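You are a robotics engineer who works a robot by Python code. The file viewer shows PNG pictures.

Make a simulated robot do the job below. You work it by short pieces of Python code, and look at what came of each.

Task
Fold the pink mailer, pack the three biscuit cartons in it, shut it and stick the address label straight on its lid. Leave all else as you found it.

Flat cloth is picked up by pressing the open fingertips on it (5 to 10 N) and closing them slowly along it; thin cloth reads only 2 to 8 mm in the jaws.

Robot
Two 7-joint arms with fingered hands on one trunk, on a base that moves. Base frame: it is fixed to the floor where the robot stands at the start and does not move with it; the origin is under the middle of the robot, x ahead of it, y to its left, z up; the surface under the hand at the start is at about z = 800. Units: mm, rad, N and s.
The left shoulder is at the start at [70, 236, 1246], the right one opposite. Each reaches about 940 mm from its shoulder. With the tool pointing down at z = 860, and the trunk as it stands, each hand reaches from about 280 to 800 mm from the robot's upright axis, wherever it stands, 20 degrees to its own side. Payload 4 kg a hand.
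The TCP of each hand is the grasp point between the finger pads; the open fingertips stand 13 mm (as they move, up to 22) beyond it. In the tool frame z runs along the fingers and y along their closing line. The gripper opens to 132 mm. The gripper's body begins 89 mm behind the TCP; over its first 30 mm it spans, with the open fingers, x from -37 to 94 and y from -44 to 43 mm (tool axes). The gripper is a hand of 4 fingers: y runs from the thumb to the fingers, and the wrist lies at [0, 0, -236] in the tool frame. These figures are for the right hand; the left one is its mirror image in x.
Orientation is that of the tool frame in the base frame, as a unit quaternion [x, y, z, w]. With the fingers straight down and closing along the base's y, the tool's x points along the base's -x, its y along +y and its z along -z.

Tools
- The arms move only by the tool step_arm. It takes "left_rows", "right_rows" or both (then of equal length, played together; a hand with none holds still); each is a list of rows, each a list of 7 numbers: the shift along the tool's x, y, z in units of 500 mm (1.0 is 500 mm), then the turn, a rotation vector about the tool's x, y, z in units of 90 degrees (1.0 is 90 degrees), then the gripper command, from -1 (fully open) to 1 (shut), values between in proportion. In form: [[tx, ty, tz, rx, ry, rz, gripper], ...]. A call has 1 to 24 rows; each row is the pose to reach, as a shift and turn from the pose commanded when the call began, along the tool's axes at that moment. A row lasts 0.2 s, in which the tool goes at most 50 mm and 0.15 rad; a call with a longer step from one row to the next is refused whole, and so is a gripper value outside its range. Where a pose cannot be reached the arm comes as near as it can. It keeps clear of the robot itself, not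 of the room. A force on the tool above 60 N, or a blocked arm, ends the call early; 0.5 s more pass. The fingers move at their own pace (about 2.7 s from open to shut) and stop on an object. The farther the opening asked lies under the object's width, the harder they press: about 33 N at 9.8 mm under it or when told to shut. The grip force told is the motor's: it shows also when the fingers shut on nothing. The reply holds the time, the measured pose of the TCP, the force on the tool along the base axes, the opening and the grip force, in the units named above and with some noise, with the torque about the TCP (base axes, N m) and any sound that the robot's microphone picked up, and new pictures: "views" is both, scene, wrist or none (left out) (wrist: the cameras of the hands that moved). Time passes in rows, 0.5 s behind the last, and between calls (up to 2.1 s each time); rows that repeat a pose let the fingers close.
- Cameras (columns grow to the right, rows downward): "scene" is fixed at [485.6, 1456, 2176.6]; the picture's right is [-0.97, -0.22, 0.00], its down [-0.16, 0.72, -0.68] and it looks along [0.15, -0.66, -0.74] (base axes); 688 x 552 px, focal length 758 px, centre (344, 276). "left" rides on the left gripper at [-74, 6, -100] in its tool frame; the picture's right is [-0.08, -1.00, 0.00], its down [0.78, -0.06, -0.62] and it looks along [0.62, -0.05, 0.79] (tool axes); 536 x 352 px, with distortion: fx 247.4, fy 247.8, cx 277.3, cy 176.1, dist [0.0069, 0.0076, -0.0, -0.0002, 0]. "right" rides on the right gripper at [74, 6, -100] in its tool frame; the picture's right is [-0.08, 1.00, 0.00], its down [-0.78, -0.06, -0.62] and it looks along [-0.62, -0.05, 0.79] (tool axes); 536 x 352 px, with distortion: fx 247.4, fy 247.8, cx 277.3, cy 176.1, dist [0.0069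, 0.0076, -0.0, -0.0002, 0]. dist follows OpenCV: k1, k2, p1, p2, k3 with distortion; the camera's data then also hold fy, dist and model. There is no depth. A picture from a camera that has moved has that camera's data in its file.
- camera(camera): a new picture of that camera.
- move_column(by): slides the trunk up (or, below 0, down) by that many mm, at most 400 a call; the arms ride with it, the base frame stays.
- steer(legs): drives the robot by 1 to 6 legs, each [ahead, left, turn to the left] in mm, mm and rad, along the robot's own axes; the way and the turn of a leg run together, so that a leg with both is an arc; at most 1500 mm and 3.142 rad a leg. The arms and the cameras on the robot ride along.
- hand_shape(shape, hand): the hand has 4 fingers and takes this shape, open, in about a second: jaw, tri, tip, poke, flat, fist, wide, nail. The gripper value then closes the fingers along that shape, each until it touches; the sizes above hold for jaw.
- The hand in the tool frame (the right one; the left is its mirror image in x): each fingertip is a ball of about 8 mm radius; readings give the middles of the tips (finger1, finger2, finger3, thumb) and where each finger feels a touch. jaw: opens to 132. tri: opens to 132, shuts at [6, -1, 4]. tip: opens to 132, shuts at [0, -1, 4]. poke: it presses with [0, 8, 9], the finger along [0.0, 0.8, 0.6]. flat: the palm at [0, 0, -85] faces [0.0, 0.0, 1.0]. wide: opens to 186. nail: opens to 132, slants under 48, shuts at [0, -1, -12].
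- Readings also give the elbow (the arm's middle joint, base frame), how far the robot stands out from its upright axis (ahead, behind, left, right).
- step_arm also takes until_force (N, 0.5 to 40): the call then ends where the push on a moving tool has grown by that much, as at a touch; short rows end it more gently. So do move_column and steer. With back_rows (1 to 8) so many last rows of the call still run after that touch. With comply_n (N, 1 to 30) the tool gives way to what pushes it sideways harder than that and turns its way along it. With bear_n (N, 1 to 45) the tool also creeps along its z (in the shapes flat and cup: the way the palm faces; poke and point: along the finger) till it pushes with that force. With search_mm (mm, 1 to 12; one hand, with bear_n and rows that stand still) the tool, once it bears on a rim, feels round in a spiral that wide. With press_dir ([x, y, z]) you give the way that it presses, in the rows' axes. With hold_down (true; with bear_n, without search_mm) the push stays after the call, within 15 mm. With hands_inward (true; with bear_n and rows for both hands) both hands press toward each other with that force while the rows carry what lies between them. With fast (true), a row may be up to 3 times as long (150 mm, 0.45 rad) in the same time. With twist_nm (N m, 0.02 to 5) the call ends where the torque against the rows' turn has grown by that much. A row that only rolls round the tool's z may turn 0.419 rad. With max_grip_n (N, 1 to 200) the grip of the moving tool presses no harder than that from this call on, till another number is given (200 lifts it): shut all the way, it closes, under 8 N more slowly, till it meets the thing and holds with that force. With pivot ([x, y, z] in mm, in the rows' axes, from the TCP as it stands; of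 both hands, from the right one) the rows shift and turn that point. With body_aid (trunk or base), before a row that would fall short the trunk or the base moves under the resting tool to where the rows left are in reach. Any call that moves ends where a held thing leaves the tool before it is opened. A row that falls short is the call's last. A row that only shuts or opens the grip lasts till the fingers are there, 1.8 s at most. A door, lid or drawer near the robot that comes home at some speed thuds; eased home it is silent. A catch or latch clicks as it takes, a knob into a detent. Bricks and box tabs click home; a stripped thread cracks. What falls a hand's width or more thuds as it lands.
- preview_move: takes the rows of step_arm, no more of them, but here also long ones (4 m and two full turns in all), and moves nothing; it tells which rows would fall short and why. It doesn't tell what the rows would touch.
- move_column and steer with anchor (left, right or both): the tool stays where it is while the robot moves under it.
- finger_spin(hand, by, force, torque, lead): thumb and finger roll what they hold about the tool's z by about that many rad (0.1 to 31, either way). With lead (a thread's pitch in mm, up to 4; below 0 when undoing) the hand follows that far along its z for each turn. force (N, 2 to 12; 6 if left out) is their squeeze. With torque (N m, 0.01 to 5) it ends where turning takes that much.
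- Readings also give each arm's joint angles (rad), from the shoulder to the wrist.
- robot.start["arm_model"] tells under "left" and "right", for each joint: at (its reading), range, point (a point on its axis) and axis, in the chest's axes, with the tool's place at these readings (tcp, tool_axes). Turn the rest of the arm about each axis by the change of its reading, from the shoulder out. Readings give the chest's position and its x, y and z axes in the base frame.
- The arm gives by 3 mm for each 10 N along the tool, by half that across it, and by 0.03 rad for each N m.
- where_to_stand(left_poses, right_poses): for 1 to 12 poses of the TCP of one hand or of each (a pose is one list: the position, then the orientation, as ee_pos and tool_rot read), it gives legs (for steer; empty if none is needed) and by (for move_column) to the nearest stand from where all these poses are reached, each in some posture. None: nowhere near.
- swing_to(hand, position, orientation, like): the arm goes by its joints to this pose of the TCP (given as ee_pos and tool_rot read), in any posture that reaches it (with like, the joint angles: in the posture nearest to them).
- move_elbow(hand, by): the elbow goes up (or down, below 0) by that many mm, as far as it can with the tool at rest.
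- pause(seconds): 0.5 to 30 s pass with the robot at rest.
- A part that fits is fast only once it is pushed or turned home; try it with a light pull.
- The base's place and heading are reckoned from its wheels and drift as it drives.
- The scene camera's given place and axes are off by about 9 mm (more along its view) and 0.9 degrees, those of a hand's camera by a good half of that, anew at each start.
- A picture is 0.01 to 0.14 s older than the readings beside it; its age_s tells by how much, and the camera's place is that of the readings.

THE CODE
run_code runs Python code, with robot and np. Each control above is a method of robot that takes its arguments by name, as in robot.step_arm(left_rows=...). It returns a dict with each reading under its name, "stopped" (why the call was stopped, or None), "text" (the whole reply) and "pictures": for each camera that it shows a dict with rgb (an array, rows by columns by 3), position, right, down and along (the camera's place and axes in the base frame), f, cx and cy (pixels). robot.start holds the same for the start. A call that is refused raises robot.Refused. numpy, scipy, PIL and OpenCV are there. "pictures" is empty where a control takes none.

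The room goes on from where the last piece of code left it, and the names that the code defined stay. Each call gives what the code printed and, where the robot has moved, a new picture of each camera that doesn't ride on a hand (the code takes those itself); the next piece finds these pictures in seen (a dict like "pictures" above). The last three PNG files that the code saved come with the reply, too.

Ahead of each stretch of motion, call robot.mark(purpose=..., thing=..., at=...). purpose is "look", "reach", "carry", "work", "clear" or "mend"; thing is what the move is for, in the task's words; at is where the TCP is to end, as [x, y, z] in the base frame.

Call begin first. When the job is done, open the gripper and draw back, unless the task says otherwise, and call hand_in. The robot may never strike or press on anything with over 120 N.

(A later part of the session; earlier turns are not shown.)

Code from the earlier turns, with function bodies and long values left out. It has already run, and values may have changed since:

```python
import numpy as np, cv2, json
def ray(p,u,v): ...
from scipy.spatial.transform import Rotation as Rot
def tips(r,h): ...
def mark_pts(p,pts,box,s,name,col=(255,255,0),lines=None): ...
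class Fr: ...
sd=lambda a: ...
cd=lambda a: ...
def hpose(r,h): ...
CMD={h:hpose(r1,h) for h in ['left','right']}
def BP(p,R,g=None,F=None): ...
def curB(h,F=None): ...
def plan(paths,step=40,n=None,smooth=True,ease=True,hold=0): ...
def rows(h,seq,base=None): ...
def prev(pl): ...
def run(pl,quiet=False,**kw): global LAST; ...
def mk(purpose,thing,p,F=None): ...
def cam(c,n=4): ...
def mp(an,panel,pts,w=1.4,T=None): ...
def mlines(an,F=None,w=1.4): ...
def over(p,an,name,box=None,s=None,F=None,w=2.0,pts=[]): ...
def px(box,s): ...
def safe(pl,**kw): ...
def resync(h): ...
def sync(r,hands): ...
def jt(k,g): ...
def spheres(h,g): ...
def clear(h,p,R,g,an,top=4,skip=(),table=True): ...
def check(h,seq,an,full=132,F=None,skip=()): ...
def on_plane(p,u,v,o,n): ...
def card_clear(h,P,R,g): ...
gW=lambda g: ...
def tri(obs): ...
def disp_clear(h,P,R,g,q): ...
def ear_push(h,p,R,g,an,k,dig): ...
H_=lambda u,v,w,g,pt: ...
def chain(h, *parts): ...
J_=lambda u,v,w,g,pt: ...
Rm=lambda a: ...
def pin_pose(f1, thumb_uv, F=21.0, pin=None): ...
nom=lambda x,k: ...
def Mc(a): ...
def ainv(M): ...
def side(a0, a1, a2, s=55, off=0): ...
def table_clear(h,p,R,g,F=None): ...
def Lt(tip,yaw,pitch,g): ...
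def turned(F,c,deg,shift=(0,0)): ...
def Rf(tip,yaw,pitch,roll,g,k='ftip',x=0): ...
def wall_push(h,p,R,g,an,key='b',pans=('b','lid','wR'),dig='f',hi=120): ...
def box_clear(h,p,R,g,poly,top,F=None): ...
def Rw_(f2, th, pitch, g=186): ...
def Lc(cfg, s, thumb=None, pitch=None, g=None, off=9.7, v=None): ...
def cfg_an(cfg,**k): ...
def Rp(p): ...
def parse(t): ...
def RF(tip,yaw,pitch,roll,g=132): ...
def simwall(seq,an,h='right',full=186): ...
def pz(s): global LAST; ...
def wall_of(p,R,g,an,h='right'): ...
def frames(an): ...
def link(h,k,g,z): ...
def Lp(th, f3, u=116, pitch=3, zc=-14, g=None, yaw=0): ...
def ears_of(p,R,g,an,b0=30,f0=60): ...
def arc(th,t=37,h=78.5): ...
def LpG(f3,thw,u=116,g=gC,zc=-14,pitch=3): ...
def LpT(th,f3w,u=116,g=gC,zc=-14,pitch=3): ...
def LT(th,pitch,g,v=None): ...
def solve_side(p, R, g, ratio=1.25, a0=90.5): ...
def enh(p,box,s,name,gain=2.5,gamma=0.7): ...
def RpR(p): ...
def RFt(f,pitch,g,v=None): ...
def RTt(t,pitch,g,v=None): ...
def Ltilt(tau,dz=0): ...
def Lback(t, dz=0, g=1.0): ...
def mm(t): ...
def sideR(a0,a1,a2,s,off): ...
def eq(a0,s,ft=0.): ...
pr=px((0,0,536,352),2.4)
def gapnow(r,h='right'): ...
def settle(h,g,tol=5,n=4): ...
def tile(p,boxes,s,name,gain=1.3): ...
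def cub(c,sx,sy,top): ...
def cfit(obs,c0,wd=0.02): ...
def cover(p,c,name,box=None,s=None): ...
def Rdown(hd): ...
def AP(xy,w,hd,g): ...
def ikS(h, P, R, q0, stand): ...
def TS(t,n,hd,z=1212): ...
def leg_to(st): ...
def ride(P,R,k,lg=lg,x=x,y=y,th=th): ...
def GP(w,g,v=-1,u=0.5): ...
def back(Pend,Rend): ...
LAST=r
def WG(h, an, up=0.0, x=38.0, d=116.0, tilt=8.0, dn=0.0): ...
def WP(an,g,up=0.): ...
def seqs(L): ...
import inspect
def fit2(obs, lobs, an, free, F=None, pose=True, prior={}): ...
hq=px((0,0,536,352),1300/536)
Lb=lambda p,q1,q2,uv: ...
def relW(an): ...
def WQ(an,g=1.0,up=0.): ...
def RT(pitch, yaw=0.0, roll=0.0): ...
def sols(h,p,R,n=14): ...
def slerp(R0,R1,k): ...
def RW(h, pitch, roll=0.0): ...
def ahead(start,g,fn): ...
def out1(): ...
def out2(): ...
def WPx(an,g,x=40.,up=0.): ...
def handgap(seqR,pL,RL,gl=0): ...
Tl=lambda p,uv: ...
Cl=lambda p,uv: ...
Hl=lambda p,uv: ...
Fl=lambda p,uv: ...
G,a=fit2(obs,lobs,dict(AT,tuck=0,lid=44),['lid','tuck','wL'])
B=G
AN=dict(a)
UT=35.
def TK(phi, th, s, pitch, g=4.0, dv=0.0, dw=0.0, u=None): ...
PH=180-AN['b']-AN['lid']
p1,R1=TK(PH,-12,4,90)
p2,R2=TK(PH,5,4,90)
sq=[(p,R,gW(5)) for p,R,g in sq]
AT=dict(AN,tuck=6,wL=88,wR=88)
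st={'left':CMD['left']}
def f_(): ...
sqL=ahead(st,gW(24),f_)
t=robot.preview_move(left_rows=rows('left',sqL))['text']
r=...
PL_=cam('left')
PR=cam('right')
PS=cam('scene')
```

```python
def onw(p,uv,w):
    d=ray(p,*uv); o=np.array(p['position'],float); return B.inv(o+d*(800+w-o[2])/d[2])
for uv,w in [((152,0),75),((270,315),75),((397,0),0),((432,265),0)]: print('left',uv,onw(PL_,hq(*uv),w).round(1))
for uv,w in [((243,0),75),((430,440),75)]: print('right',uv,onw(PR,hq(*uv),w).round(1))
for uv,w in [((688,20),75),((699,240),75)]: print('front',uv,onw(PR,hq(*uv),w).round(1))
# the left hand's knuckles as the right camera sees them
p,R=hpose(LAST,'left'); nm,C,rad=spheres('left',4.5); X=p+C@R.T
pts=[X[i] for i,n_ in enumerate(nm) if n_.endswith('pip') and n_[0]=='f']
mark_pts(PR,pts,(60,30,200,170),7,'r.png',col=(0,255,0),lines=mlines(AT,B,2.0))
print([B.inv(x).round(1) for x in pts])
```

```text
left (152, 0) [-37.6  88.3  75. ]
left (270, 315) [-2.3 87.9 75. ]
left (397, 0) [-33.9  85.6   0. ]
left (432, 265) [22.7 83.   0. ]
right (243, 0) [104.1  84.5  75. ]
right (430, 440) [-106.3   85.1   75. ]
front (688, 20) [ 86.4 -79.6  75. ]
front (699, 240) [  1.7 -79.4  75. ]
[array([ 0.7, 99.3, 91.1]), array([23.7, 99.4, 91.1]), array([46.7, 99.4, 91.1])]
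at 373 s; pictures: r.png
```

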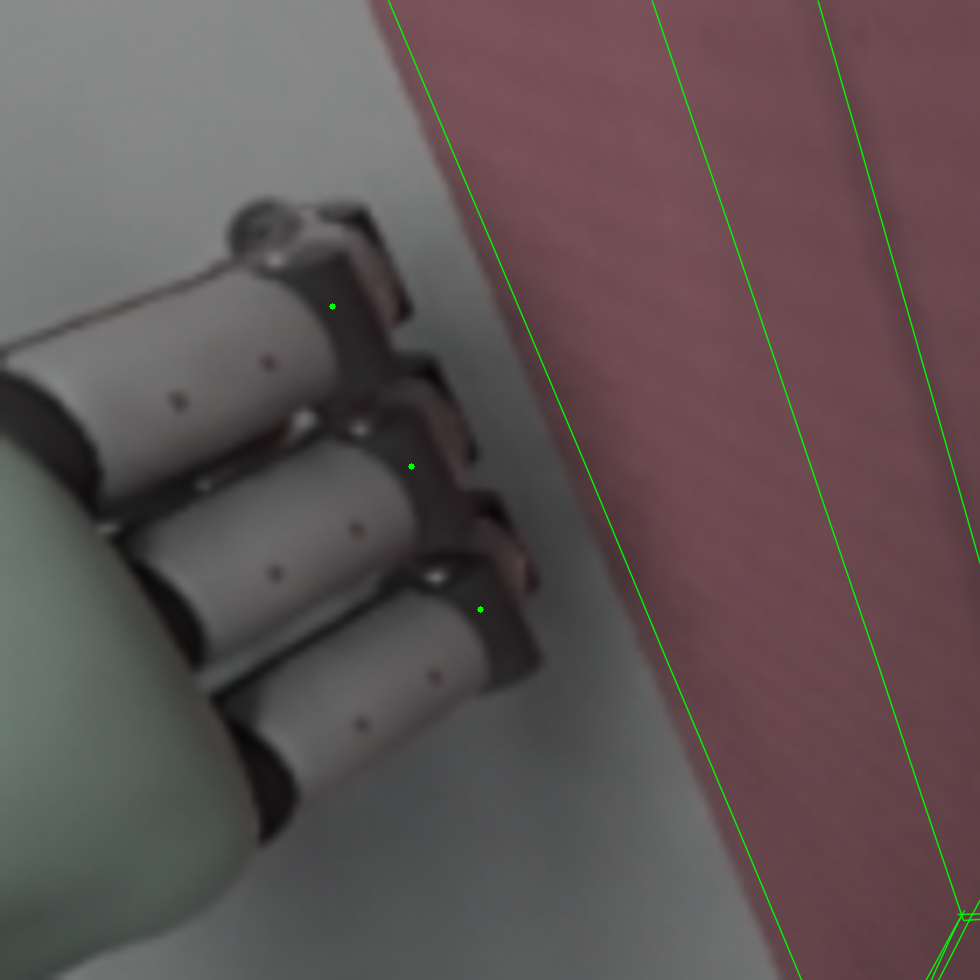

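```python
WPS=[(49,9,4,90,0),(48,18,5,88,0),(47,28,6,80,0),(45,40,7,68,1),(42,55,9,58,2),(39,70,11,52,3),(36,85,14,50,3),(33,98,16,50,3),(31,107,18,50,3)]
wp=[BP(*TK(ph,th,s,pit,5.,dv),gW(5)) for ph,th,s,pit,dv in WPS]
print([B.inv(w[0]).round(0).tolist() for w in wp])
pl=plan({'right':wp},n=16)
sl=chain('left',([BP([26,135,53],RW('left',90,90),gW(5))],2)); sl+= [sl[-1]]*(len(pl['right'])+1-len(sl))
pl={'right':[(CMD['right'][0],CMD['right'][1],gW(5))]+pl['right'],'left':sl}
mk('work','tuck flap of the mailer',B.inv(wp[-1][0]))
r=safe(pl)
PL_=cam('left'); PR=cam('right'); PS=cam('scene'); AT=dict(AN,lid=180-AN['b']-31,tuck=107,wL=88,wR=88)
over(PR,AT,'r.png'); over(PS,AT,'s.png',(280,230,470,400),6); enh(PS,(280,230,470,400),6,'s2.png',1.3,0.8)
```

```text
[[35.0, -75.0, 246.0], [35.0, -84.0, 235.0], [35.0, -92.0, 221.0], [35.0, -100.0, 199.0], [35.0, -104.0, 172.0], [35.0, -102.0, 146.0], [35.0, -96.0, 125.0], [35.0, -88.0, 110.0], [35.0, -81.0, 102.0]]
t 376.8 stopped: None
  left B [ 26.6 136.3  54.3] F [0.5 2.8 1.2] gap 4.0 gf 0.0 q [ 1.68 -0.21 -2.28  0.65 -1.16  0.63 -0.56]
  right B [ 35.1 -81.9 102.1] F [ 1.  -4.4  2.7] gap 6.3 gf 0.1 q [ 2.1  -0.18 -2.2   2.29 -1.18 -0.54  0.8 ]
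   left_touch: [[-22.8, 41.8, -22.5], [-0.2, 41.4, -21.6], [23.6, 41.2, -21.7], -] | right_touch: [[22.5, 29.3, -35.4], [0.3, 29.6, -36.0], [-23.5, 29.2, -34.8], [-0.2, -5.2, 7.2]] | left joints allow a turn about the tool's z of: [2.793, -3.84] | right joints allow a turn about the tool's z of: [2.269, -2.269] | stops so far: 1, the hardest at 64 N
   err right [ 0.1 -0.5  0.4] [0.1 0.3 0.2]
   err left [0.6 1.3 1.3] [ 0.  -0.2  0.1]
at 377 s; pictures: scene, r.png, s.png, s2.png
```

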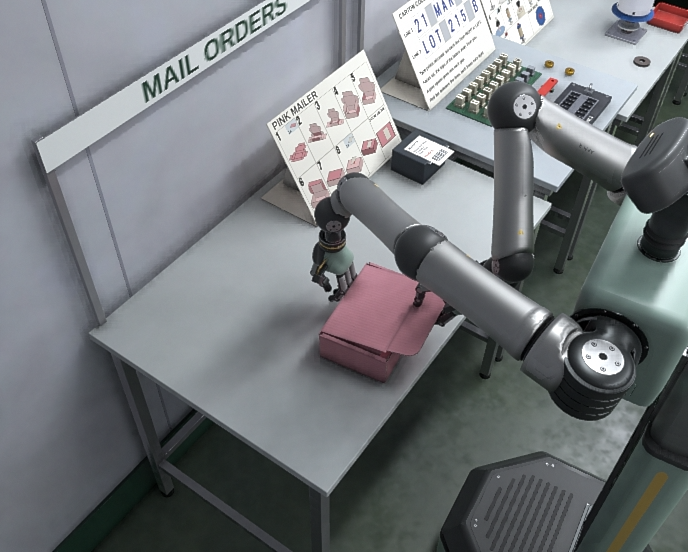

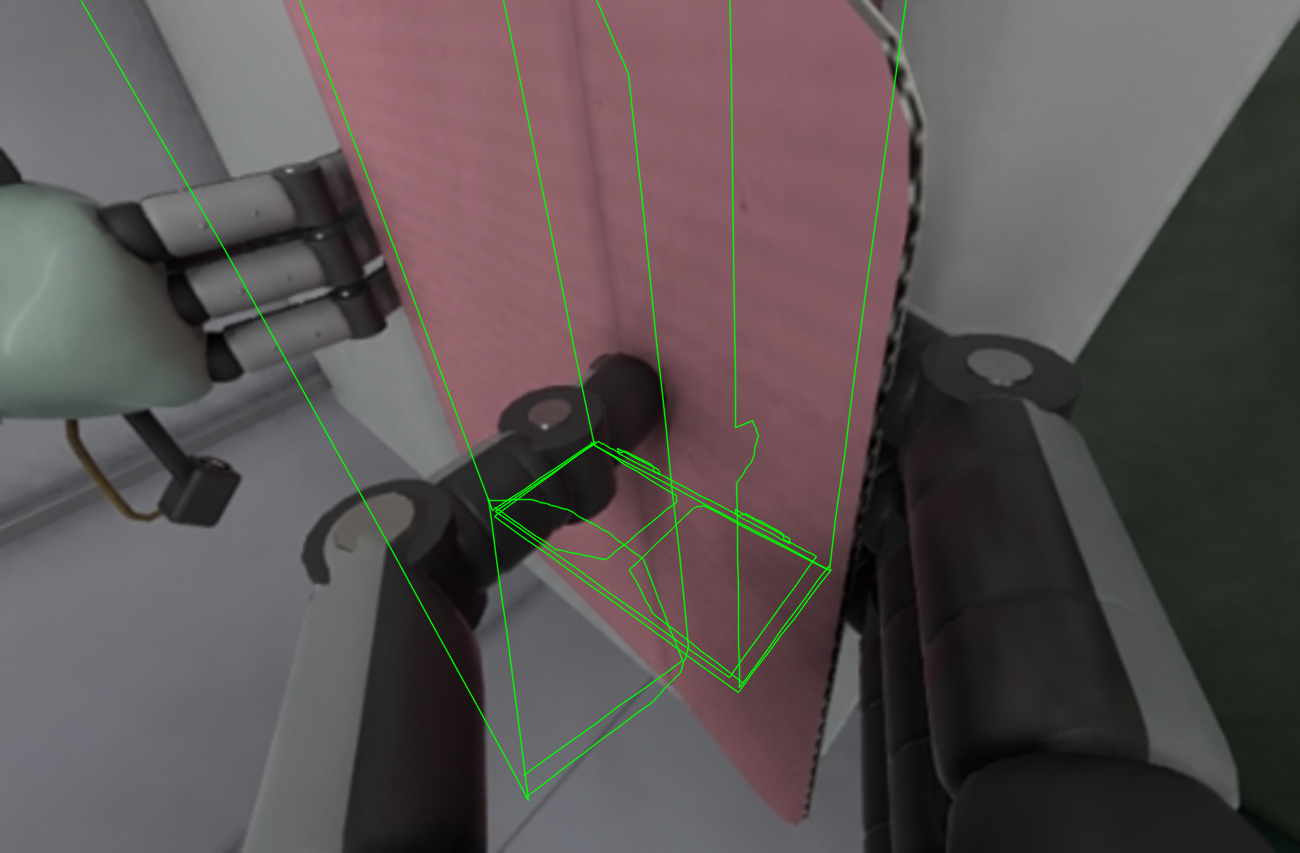

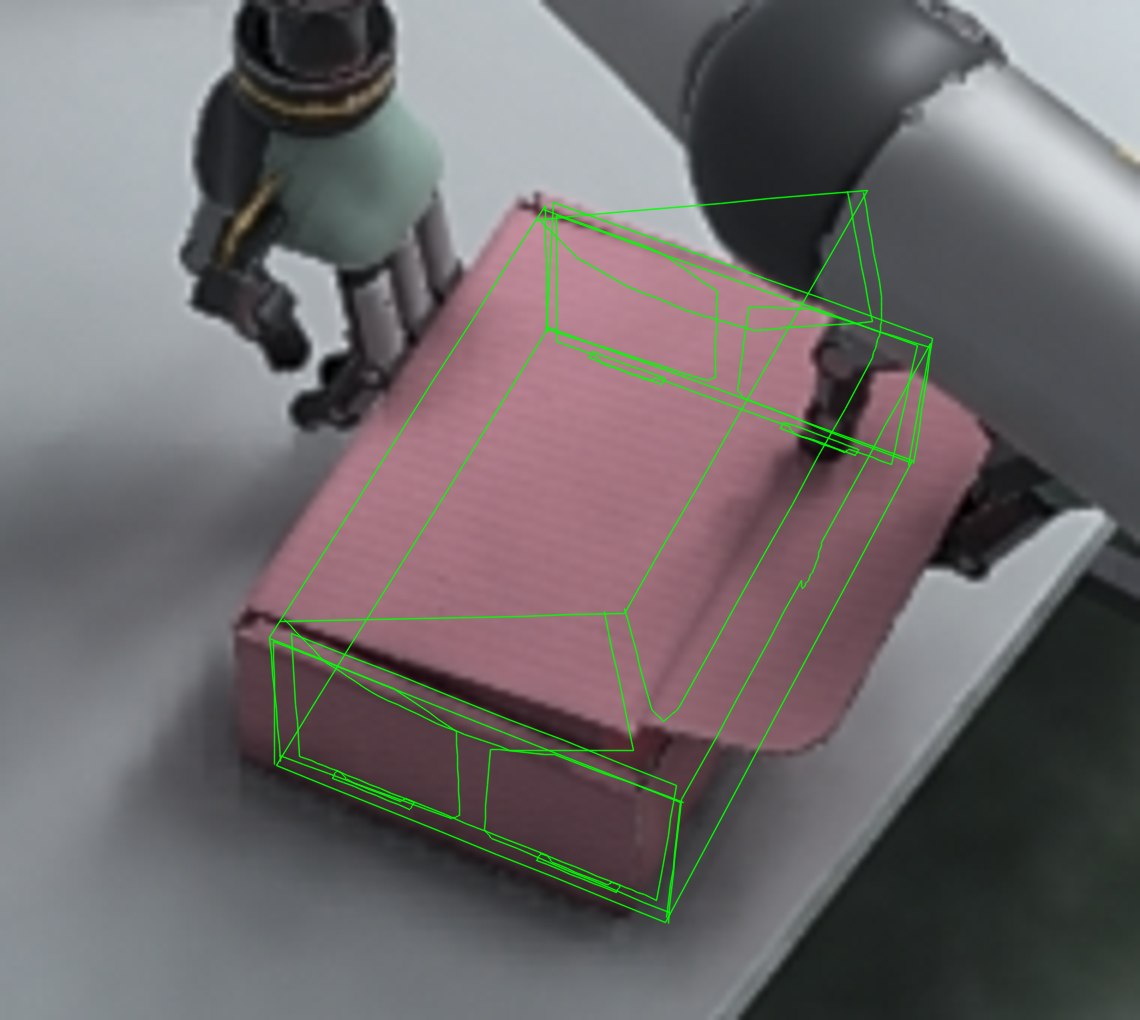

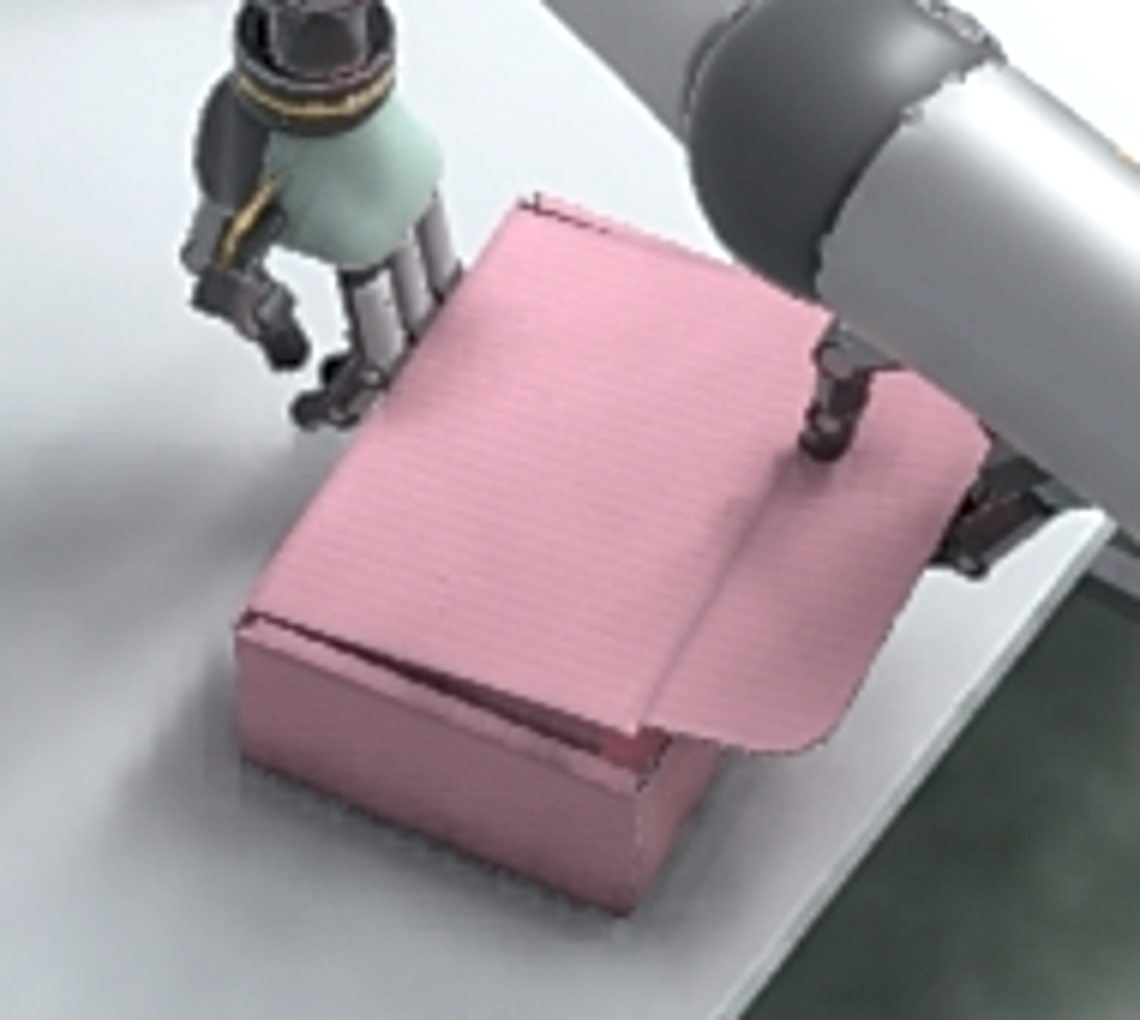

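```python
over(PL_,AT,'l.png'); enh(PR,(0,0,536,352),2.4,'r.png',1.6,0.8)
for h in ('left','right'): print(h,B.inv(tips(LAST,h)).round(1).tolist())
```

```text
left [[3.5, 125.9, 48.8], [26.3, 125.3, 49.3], [49.4, 126.3, 49.2], [26.7, 148.4, 50.3]]
right [[57.3, -87.3, 91.0], [34.6, -87.1, 91.0], [11.9, -86.5, 90.0], [35.2, -71.1, 106.9]]
at 377 s; pictures: l.png, r.png
```

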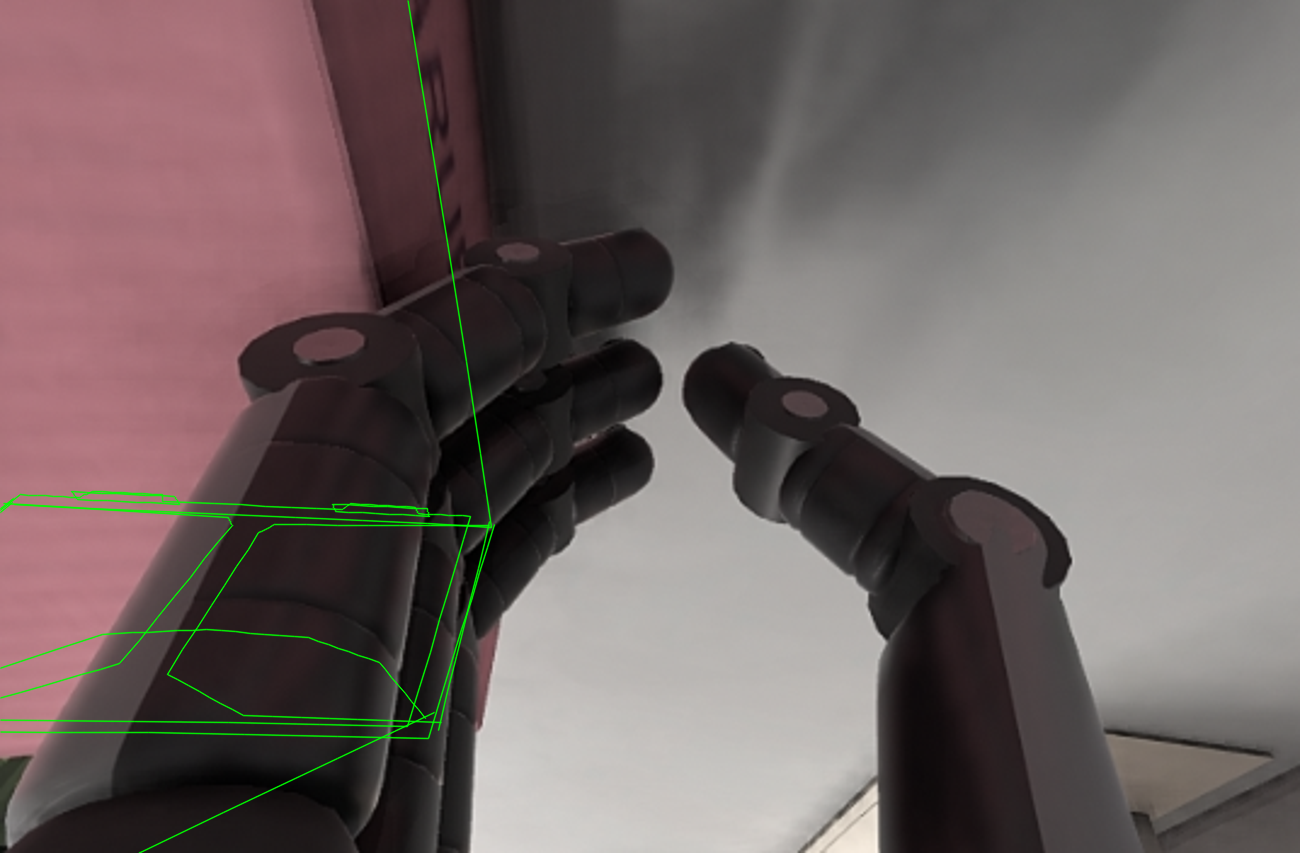

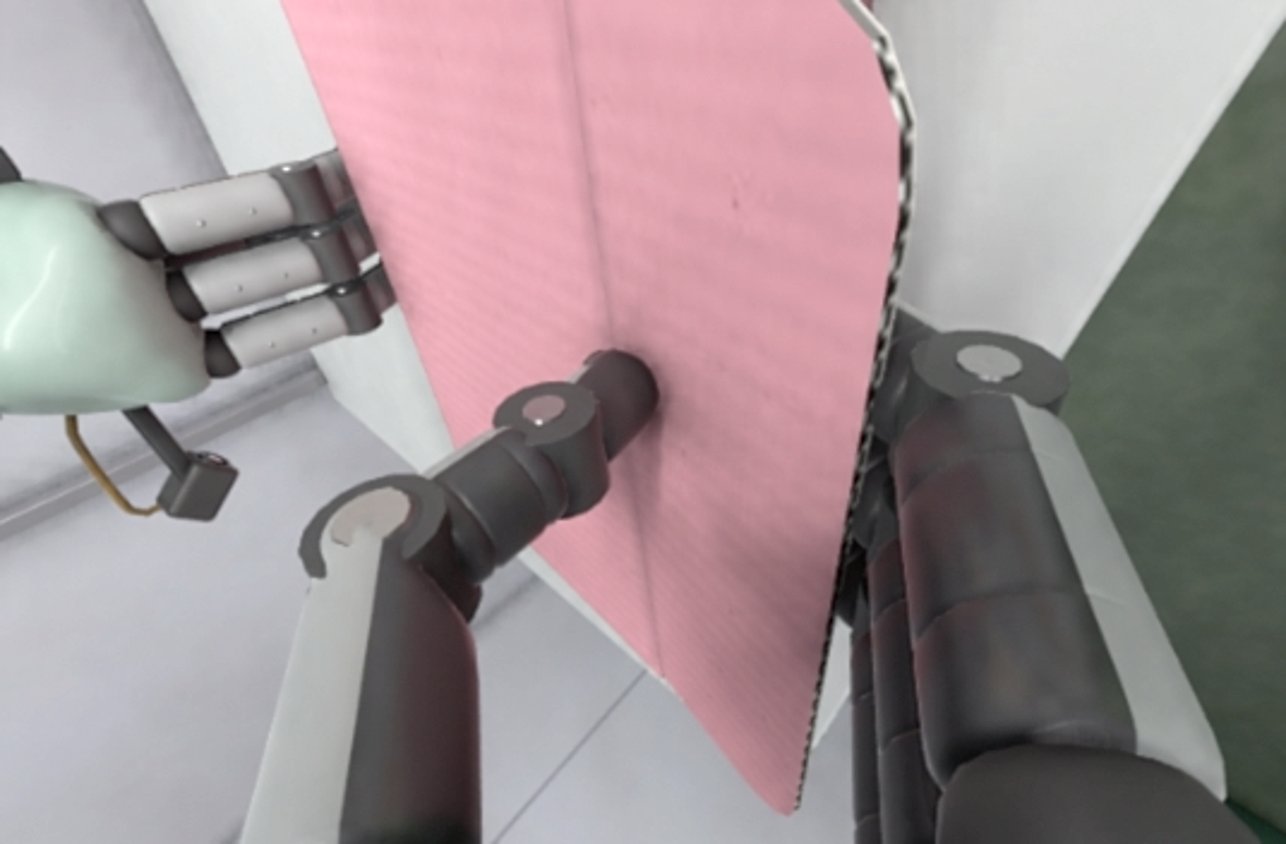

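```python
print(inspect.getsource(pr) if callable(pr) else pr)
p24=px((0,0,536,352),2.4)
Hl2=lambda p,uv:(p,'b',(-90,152.8,0),(90,152.8,0),uv)
Bl=lambda p,uv:(p,'base',(-90,80.6,0.5),(90,80.6,0.5),uv)
lobs=[Tl(PR,p24(905,170)),Tl(PR,p24(880,370)),Tl(PR,p24(800,790)),Cl(PR,p24(565,0)),Cl(PR,p24(610,330)),Cl(PR,p24(662,670)),Hl(PR,p24(283,0)),Hl(PR,p24(452,440)),
      Hl2(PL_,hq(311,0)),Hl2(PL_,hq(382,300)),Bl(PL_,hq(470,0)),Bl(PL_,hq(492,230))]
obs=[(PR,'lid',(-112.5,307.4,0),p24(662,680)),(PL_,'b',(121,152.8,0),hq(480,728))]
G,a=fit2(obs,lobs,dict(AN,tuck=-3,lid=85,wL=88,wR=88),['lid','tuck','b'])
print('tip',B.inv(G.P(mp(a,'tuck',[(35,377.4)])[0])).round(1),'crease',B.inv(G.P(mp(a,'tuck',[(35,307.4)])[0])).round(1),'hinge',B.inv(G.P(mp(a,'lid',[(35,152.8)])[0])).round(1))
over(PR,a,'r.png',F=G); over(PS,a,'s.png',(280,230,470,400),6,F=G)
```

```text
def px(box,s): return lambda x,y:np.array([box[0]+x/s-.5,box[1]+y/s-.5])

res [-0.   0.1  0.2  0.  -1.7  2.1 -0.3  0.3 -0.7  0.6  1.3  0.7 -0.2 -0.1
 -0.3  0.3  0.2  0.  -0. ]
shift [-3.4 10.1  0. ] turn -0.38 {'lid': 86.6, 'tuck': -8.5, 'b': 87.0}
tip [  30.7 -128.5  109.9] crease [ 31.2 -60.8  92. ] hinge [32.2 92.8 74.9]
at 377 s; pictures: r.png, s.png
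```

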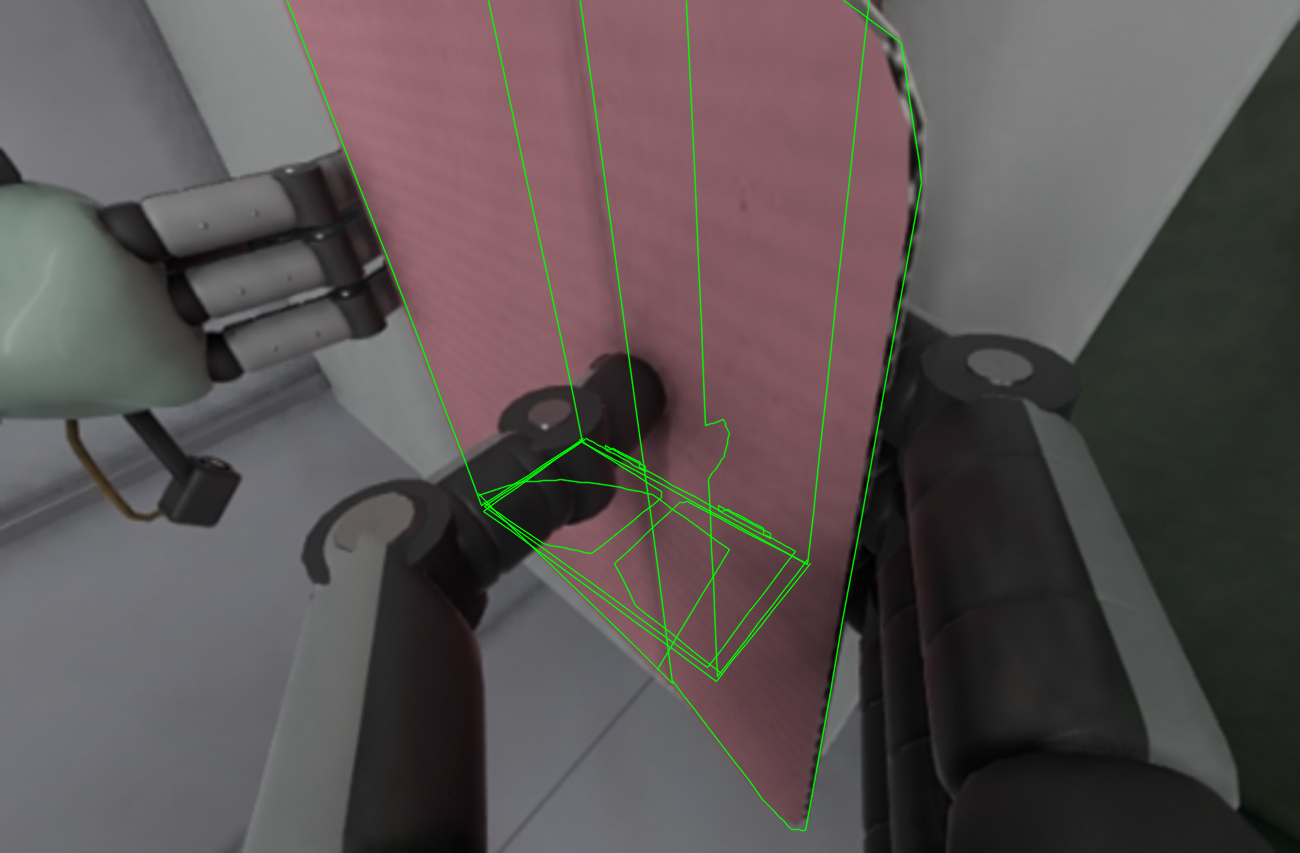

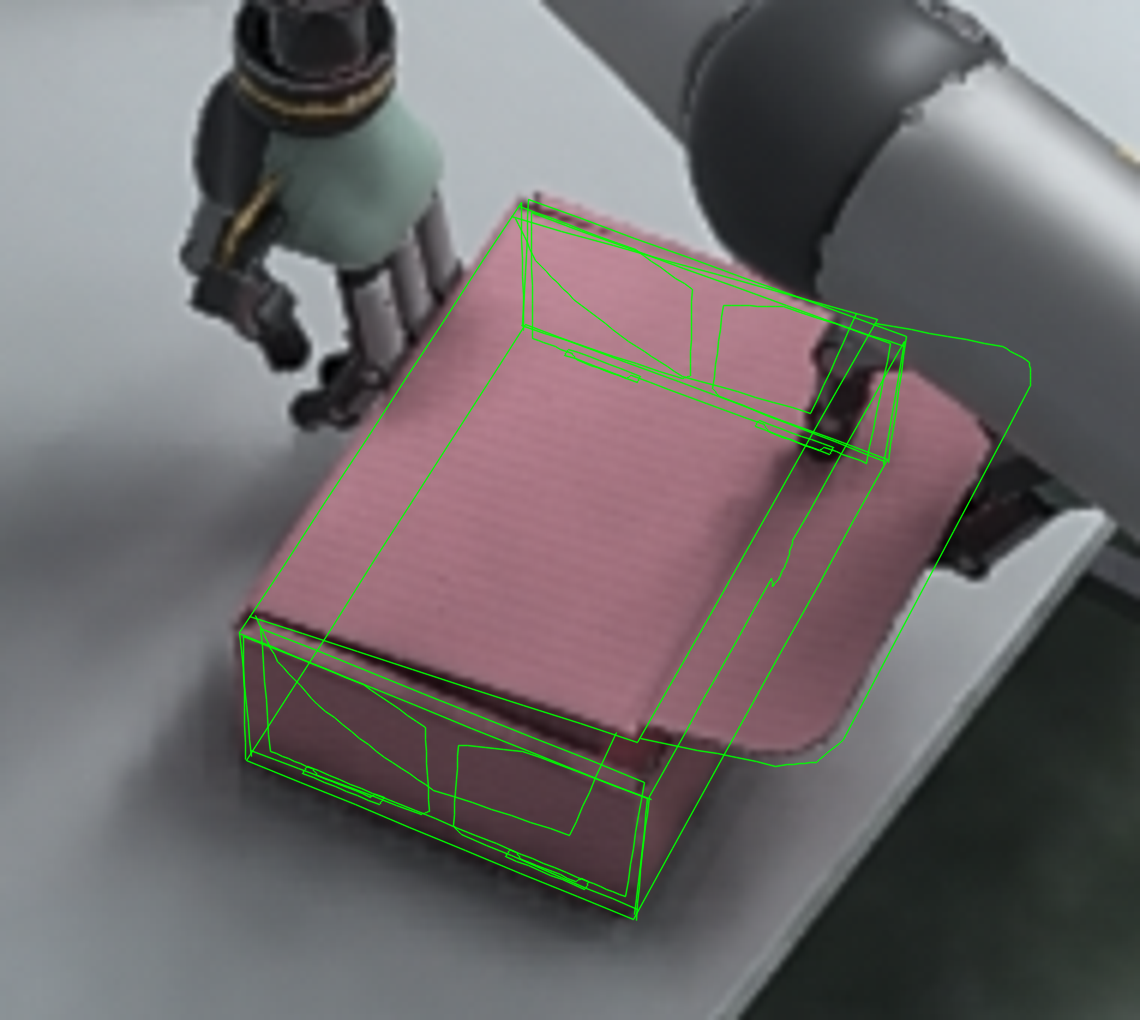

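```python
B=Fr(list((B.P([-1.5,10.1,0]))[:2])+[800],B.ang+np.radians(-0.3)); AN=dict(a); HB=np.degrees(B.ang); UT=36.5
resync('right'); print(curB('right')[0].round(1),curB('left')[0].round(1))
Hh=mp(AN,'lid',[(0,152.8)])[0][1:]; W_=np.array([-81.,75.])
def on_rim(beta):
    t=np.array([cd(beta),sd(beta)]); P0=W_+1.4*np.array([-sd(beta),cd(beta)]); d=P0-Hh
    e=-(d@t)-np.sqrt((d@t)**2-(d@d-154.6**2)); C=P0+e*t
    return np.degrees(np.arctan2(C[1]-Hh[1],Hh[0]-C[0])),e
S_=lambda beta:9+9.2*np.radians(beta)
def TB(phi,beta,dv=0.,dw=0.,g=20.,pitch=50.): return BP(*TK(phi,phi+beta,S_(beta),pitch,g,dv,dw),gW(g))
p0,R0=curB('right')
w1=[BP(p0+[0,-12,3],R0,gW(20)),TB(12,-12)]
w2=[TB(6,-6)]+[TB(on_rim(b_)[0],b_) for b_ in (0,15,30,45,55,62,66)]
print([(b_,np.round(on_rim(b_),1).tolist()) for b_ in (0,15,30,45,55,62,66,68)])
sq=chain('right',([w1[0]],2),([w1[1]],3),(w2,11))
sq=[(p,R,gW(20)) for p,R,g in sq]
print([B.inv(s[0]).round(0).tolist() for s in sq])
print(check('right',sq,AN,186,skip=('tuck','lid'))[:3])
t=prev({'right':sq})
```

```text
[ 36.9 -91.3 101.5] [ 26.8 125.   53. ]
[(0, [0.6, 9.4]), (15, [1.5, 10.2]), (30, [2.7, 11.8]), (45, [4.4, 15.3]), (55, [6.4, 20.1]), (62, [9.1, 26.8]), (66, [12.1, 34.6]), (68, [15.1, 42.8])]
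[[37.0, -97.0, 103.0], [37.0, -103.0, 104.0], [37.0, -117.0, 110.0], [37.0, -131.0, 115.0], [36.0, -145.0, 121.0], [36.0, -147.0, 112.0], [36.0, -149.0, 102.0], [36.0, -150.0, 93.0], [36.0, -150.0, 84.0], [36.0, -150.0, 74.0], [36.0, -149.0, 65.0], [36.0, -145.0, 56.0], [36.0, -139.0, 49.0], [37.0, -131.0, 46.0], [36.0, -122.0, 48.0], [37.0, -116.0, 56.0]]
[(15, 7.7, 'f', 'thtip'), (14, 13.6, 'f', 'thtip'), (0, 20.4, 'f', 'f1tip')]
PREVIEW every row is in reach
right fingertips at the last pose, as now bent (base frame): [[508.0, 332.0, 845.0], [513.0, 354.0, 845.0], [520.0, 376.0, 844.0], [528.0, 350.0, 860.0]]
at 377 s; pictures: scene
```

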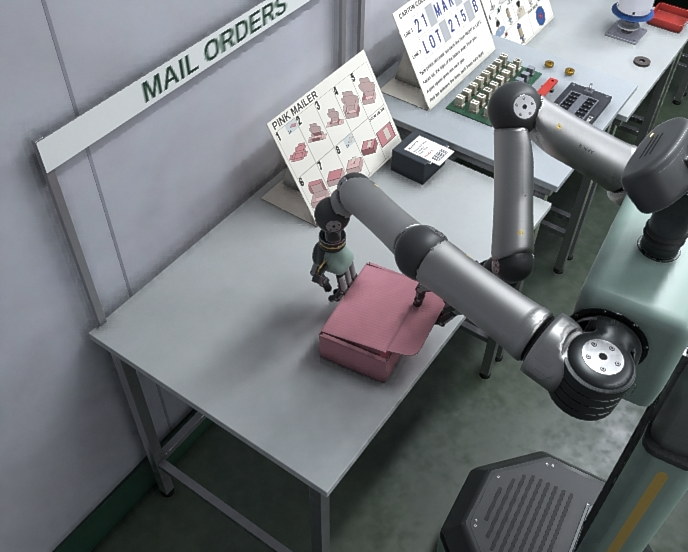

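```python
mk('mend','tuck flap of the mailer',B.inv(sq[4][0]))
r=safe({'right':sq[:5]})
PL_=cam('left'); PR=cam('right'); AT=dict(AN,lid=93-12,tuck=0)
over(PR,AT,'r.png'); over(PL_,AT,'l.png')
```

```text
t 378.3 stopped: None
  left B [ 26.3 124.3  53.6] F [-0.2 -0.1  0.2] gap 4.1 gf 0.1 q [ 1.68 -0.21 -2.28  0.65 -1.16  0.63 -0.56]
  right B [  37.  -145.8  120.5] F [-0.   0.2 -0.3] gap 19.9 gf 0.0 q [ 2.17 -0.28 -2.08  2.44 -1.31 -0.45  1.08]
   right_touch: [-, -, -, [0.2, -12.6, 9.0]] | right joints allow a turn about the tool's z of: [1.92, -1.571] | stops so far: 1, the hardest at 64 N
   err right [ 0.5 -0.4 -0.2] [-0.2  0.1 -0.2]
at 378 s; pictures: scene, r.png, l.png
```

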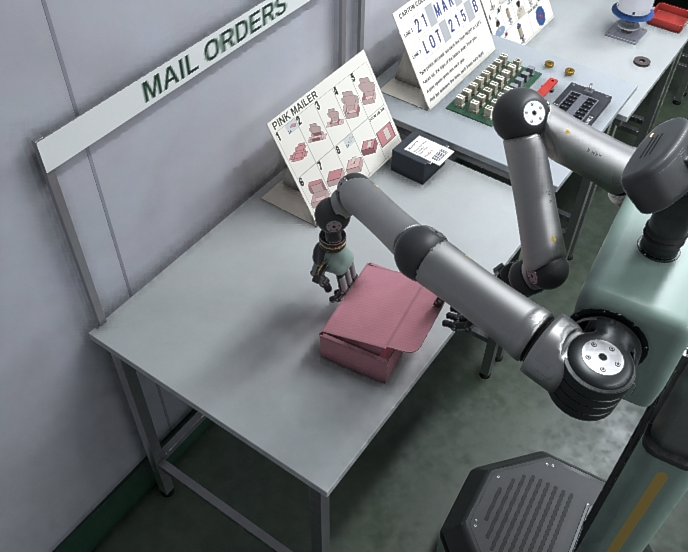

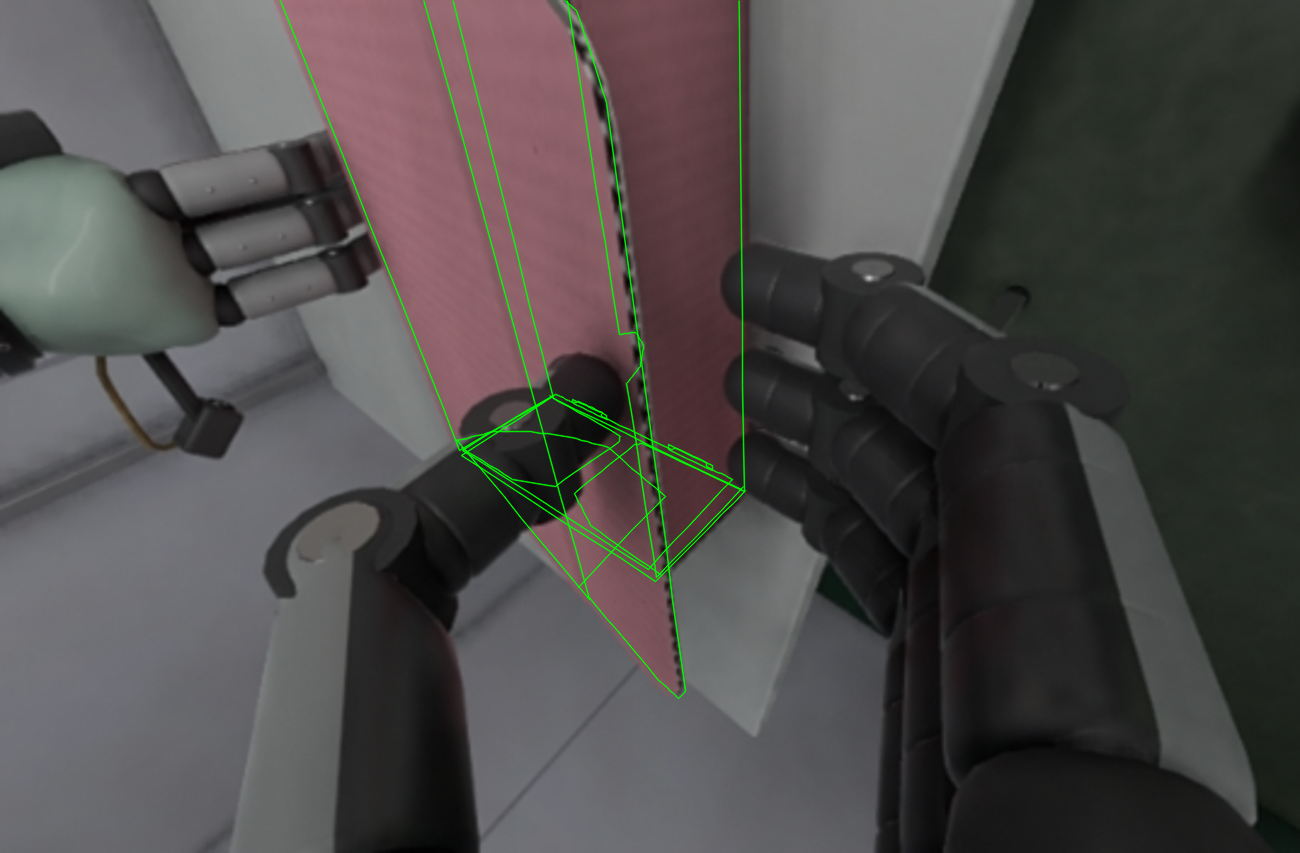

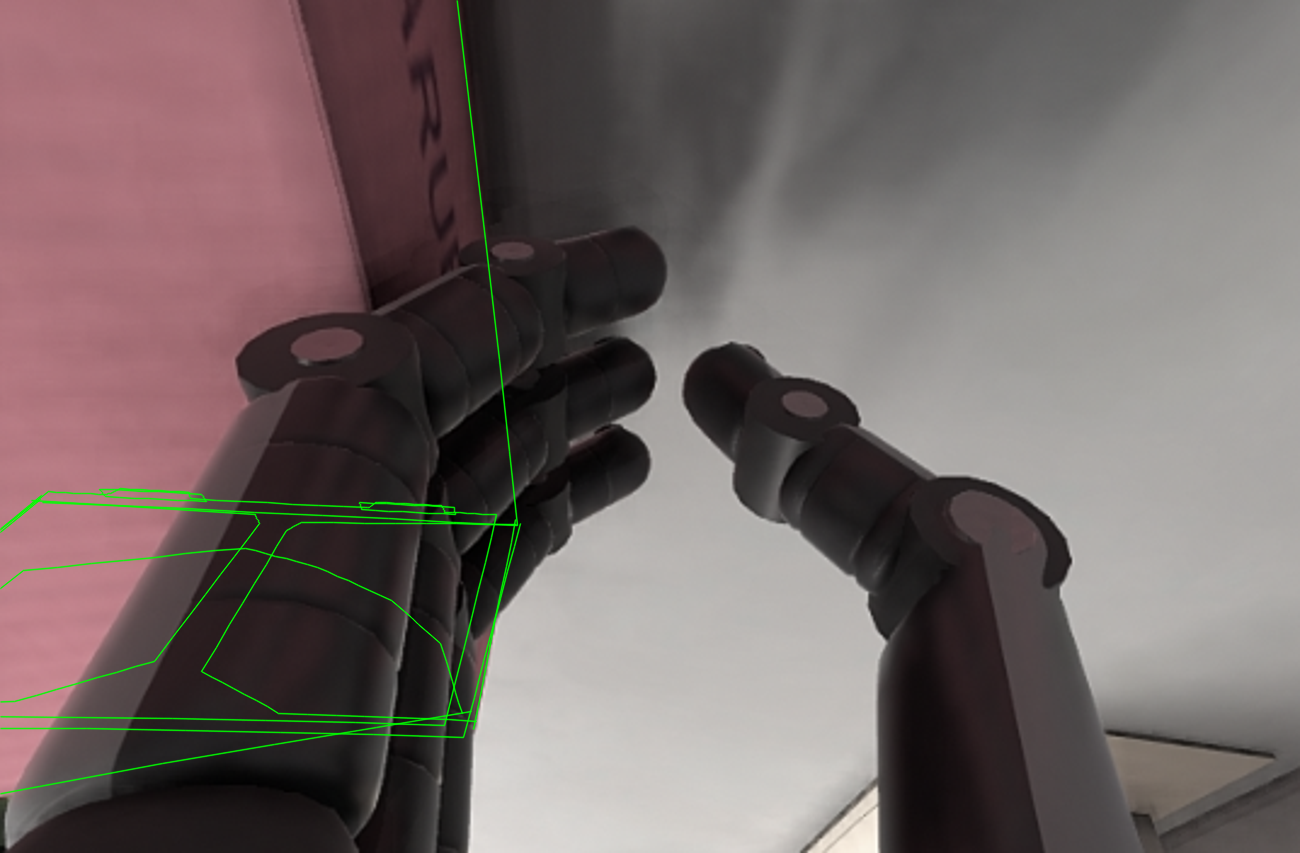

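```python
mk('work','tuck flap of the mailer',B.inv(sq[-1][0]))
r=safe({'right':sq[5:]})
PL_=cam('left'); PR=cam('right'); PS=cam('scene'); AT=dict(AN,lid=93-12,tuck=78)
over(PR,AT,'r.png'); over(PS,AT,'s.png',(300,250,480,400),6); enh(PS,(300,250,480,400),6,'s2.png',1.3,0.8)
```

```text
t 381.0 stopped: None
  left B [ 26.3 125.5  55. ] F [-0.   4.3  0.6] gap 4.8 gf 0.2 q [ 1.68 -0.21 -2.28  0.65 -1.16  0.64 -0.56]
  right B [  36.  -119.6   54.9] F [ 1.5 -6.6  1.5] gap 18.3 gf 0.0 q [ 1.97 -0.29 -2.26  2.28 -1.27 -0.63  0.96]
   left_touch: [[-23.4, 41.9, -22.7], [-0.2, 40.3, -21.6], [23.4, 40.9, -21.4], -] | right_touch: [-, -, -, [-2.4, -15.7, 13.2]] | right joints allow a turn about the tool's z of: [2.094, -1.222] | stops so far: 1, the hardest at 64 N
   err right [-0.5 -3.3 -0.8] [-0.2  0.1 -0.1]
at 381 s; pictures: scene, r.png, s.png, s2.png
```

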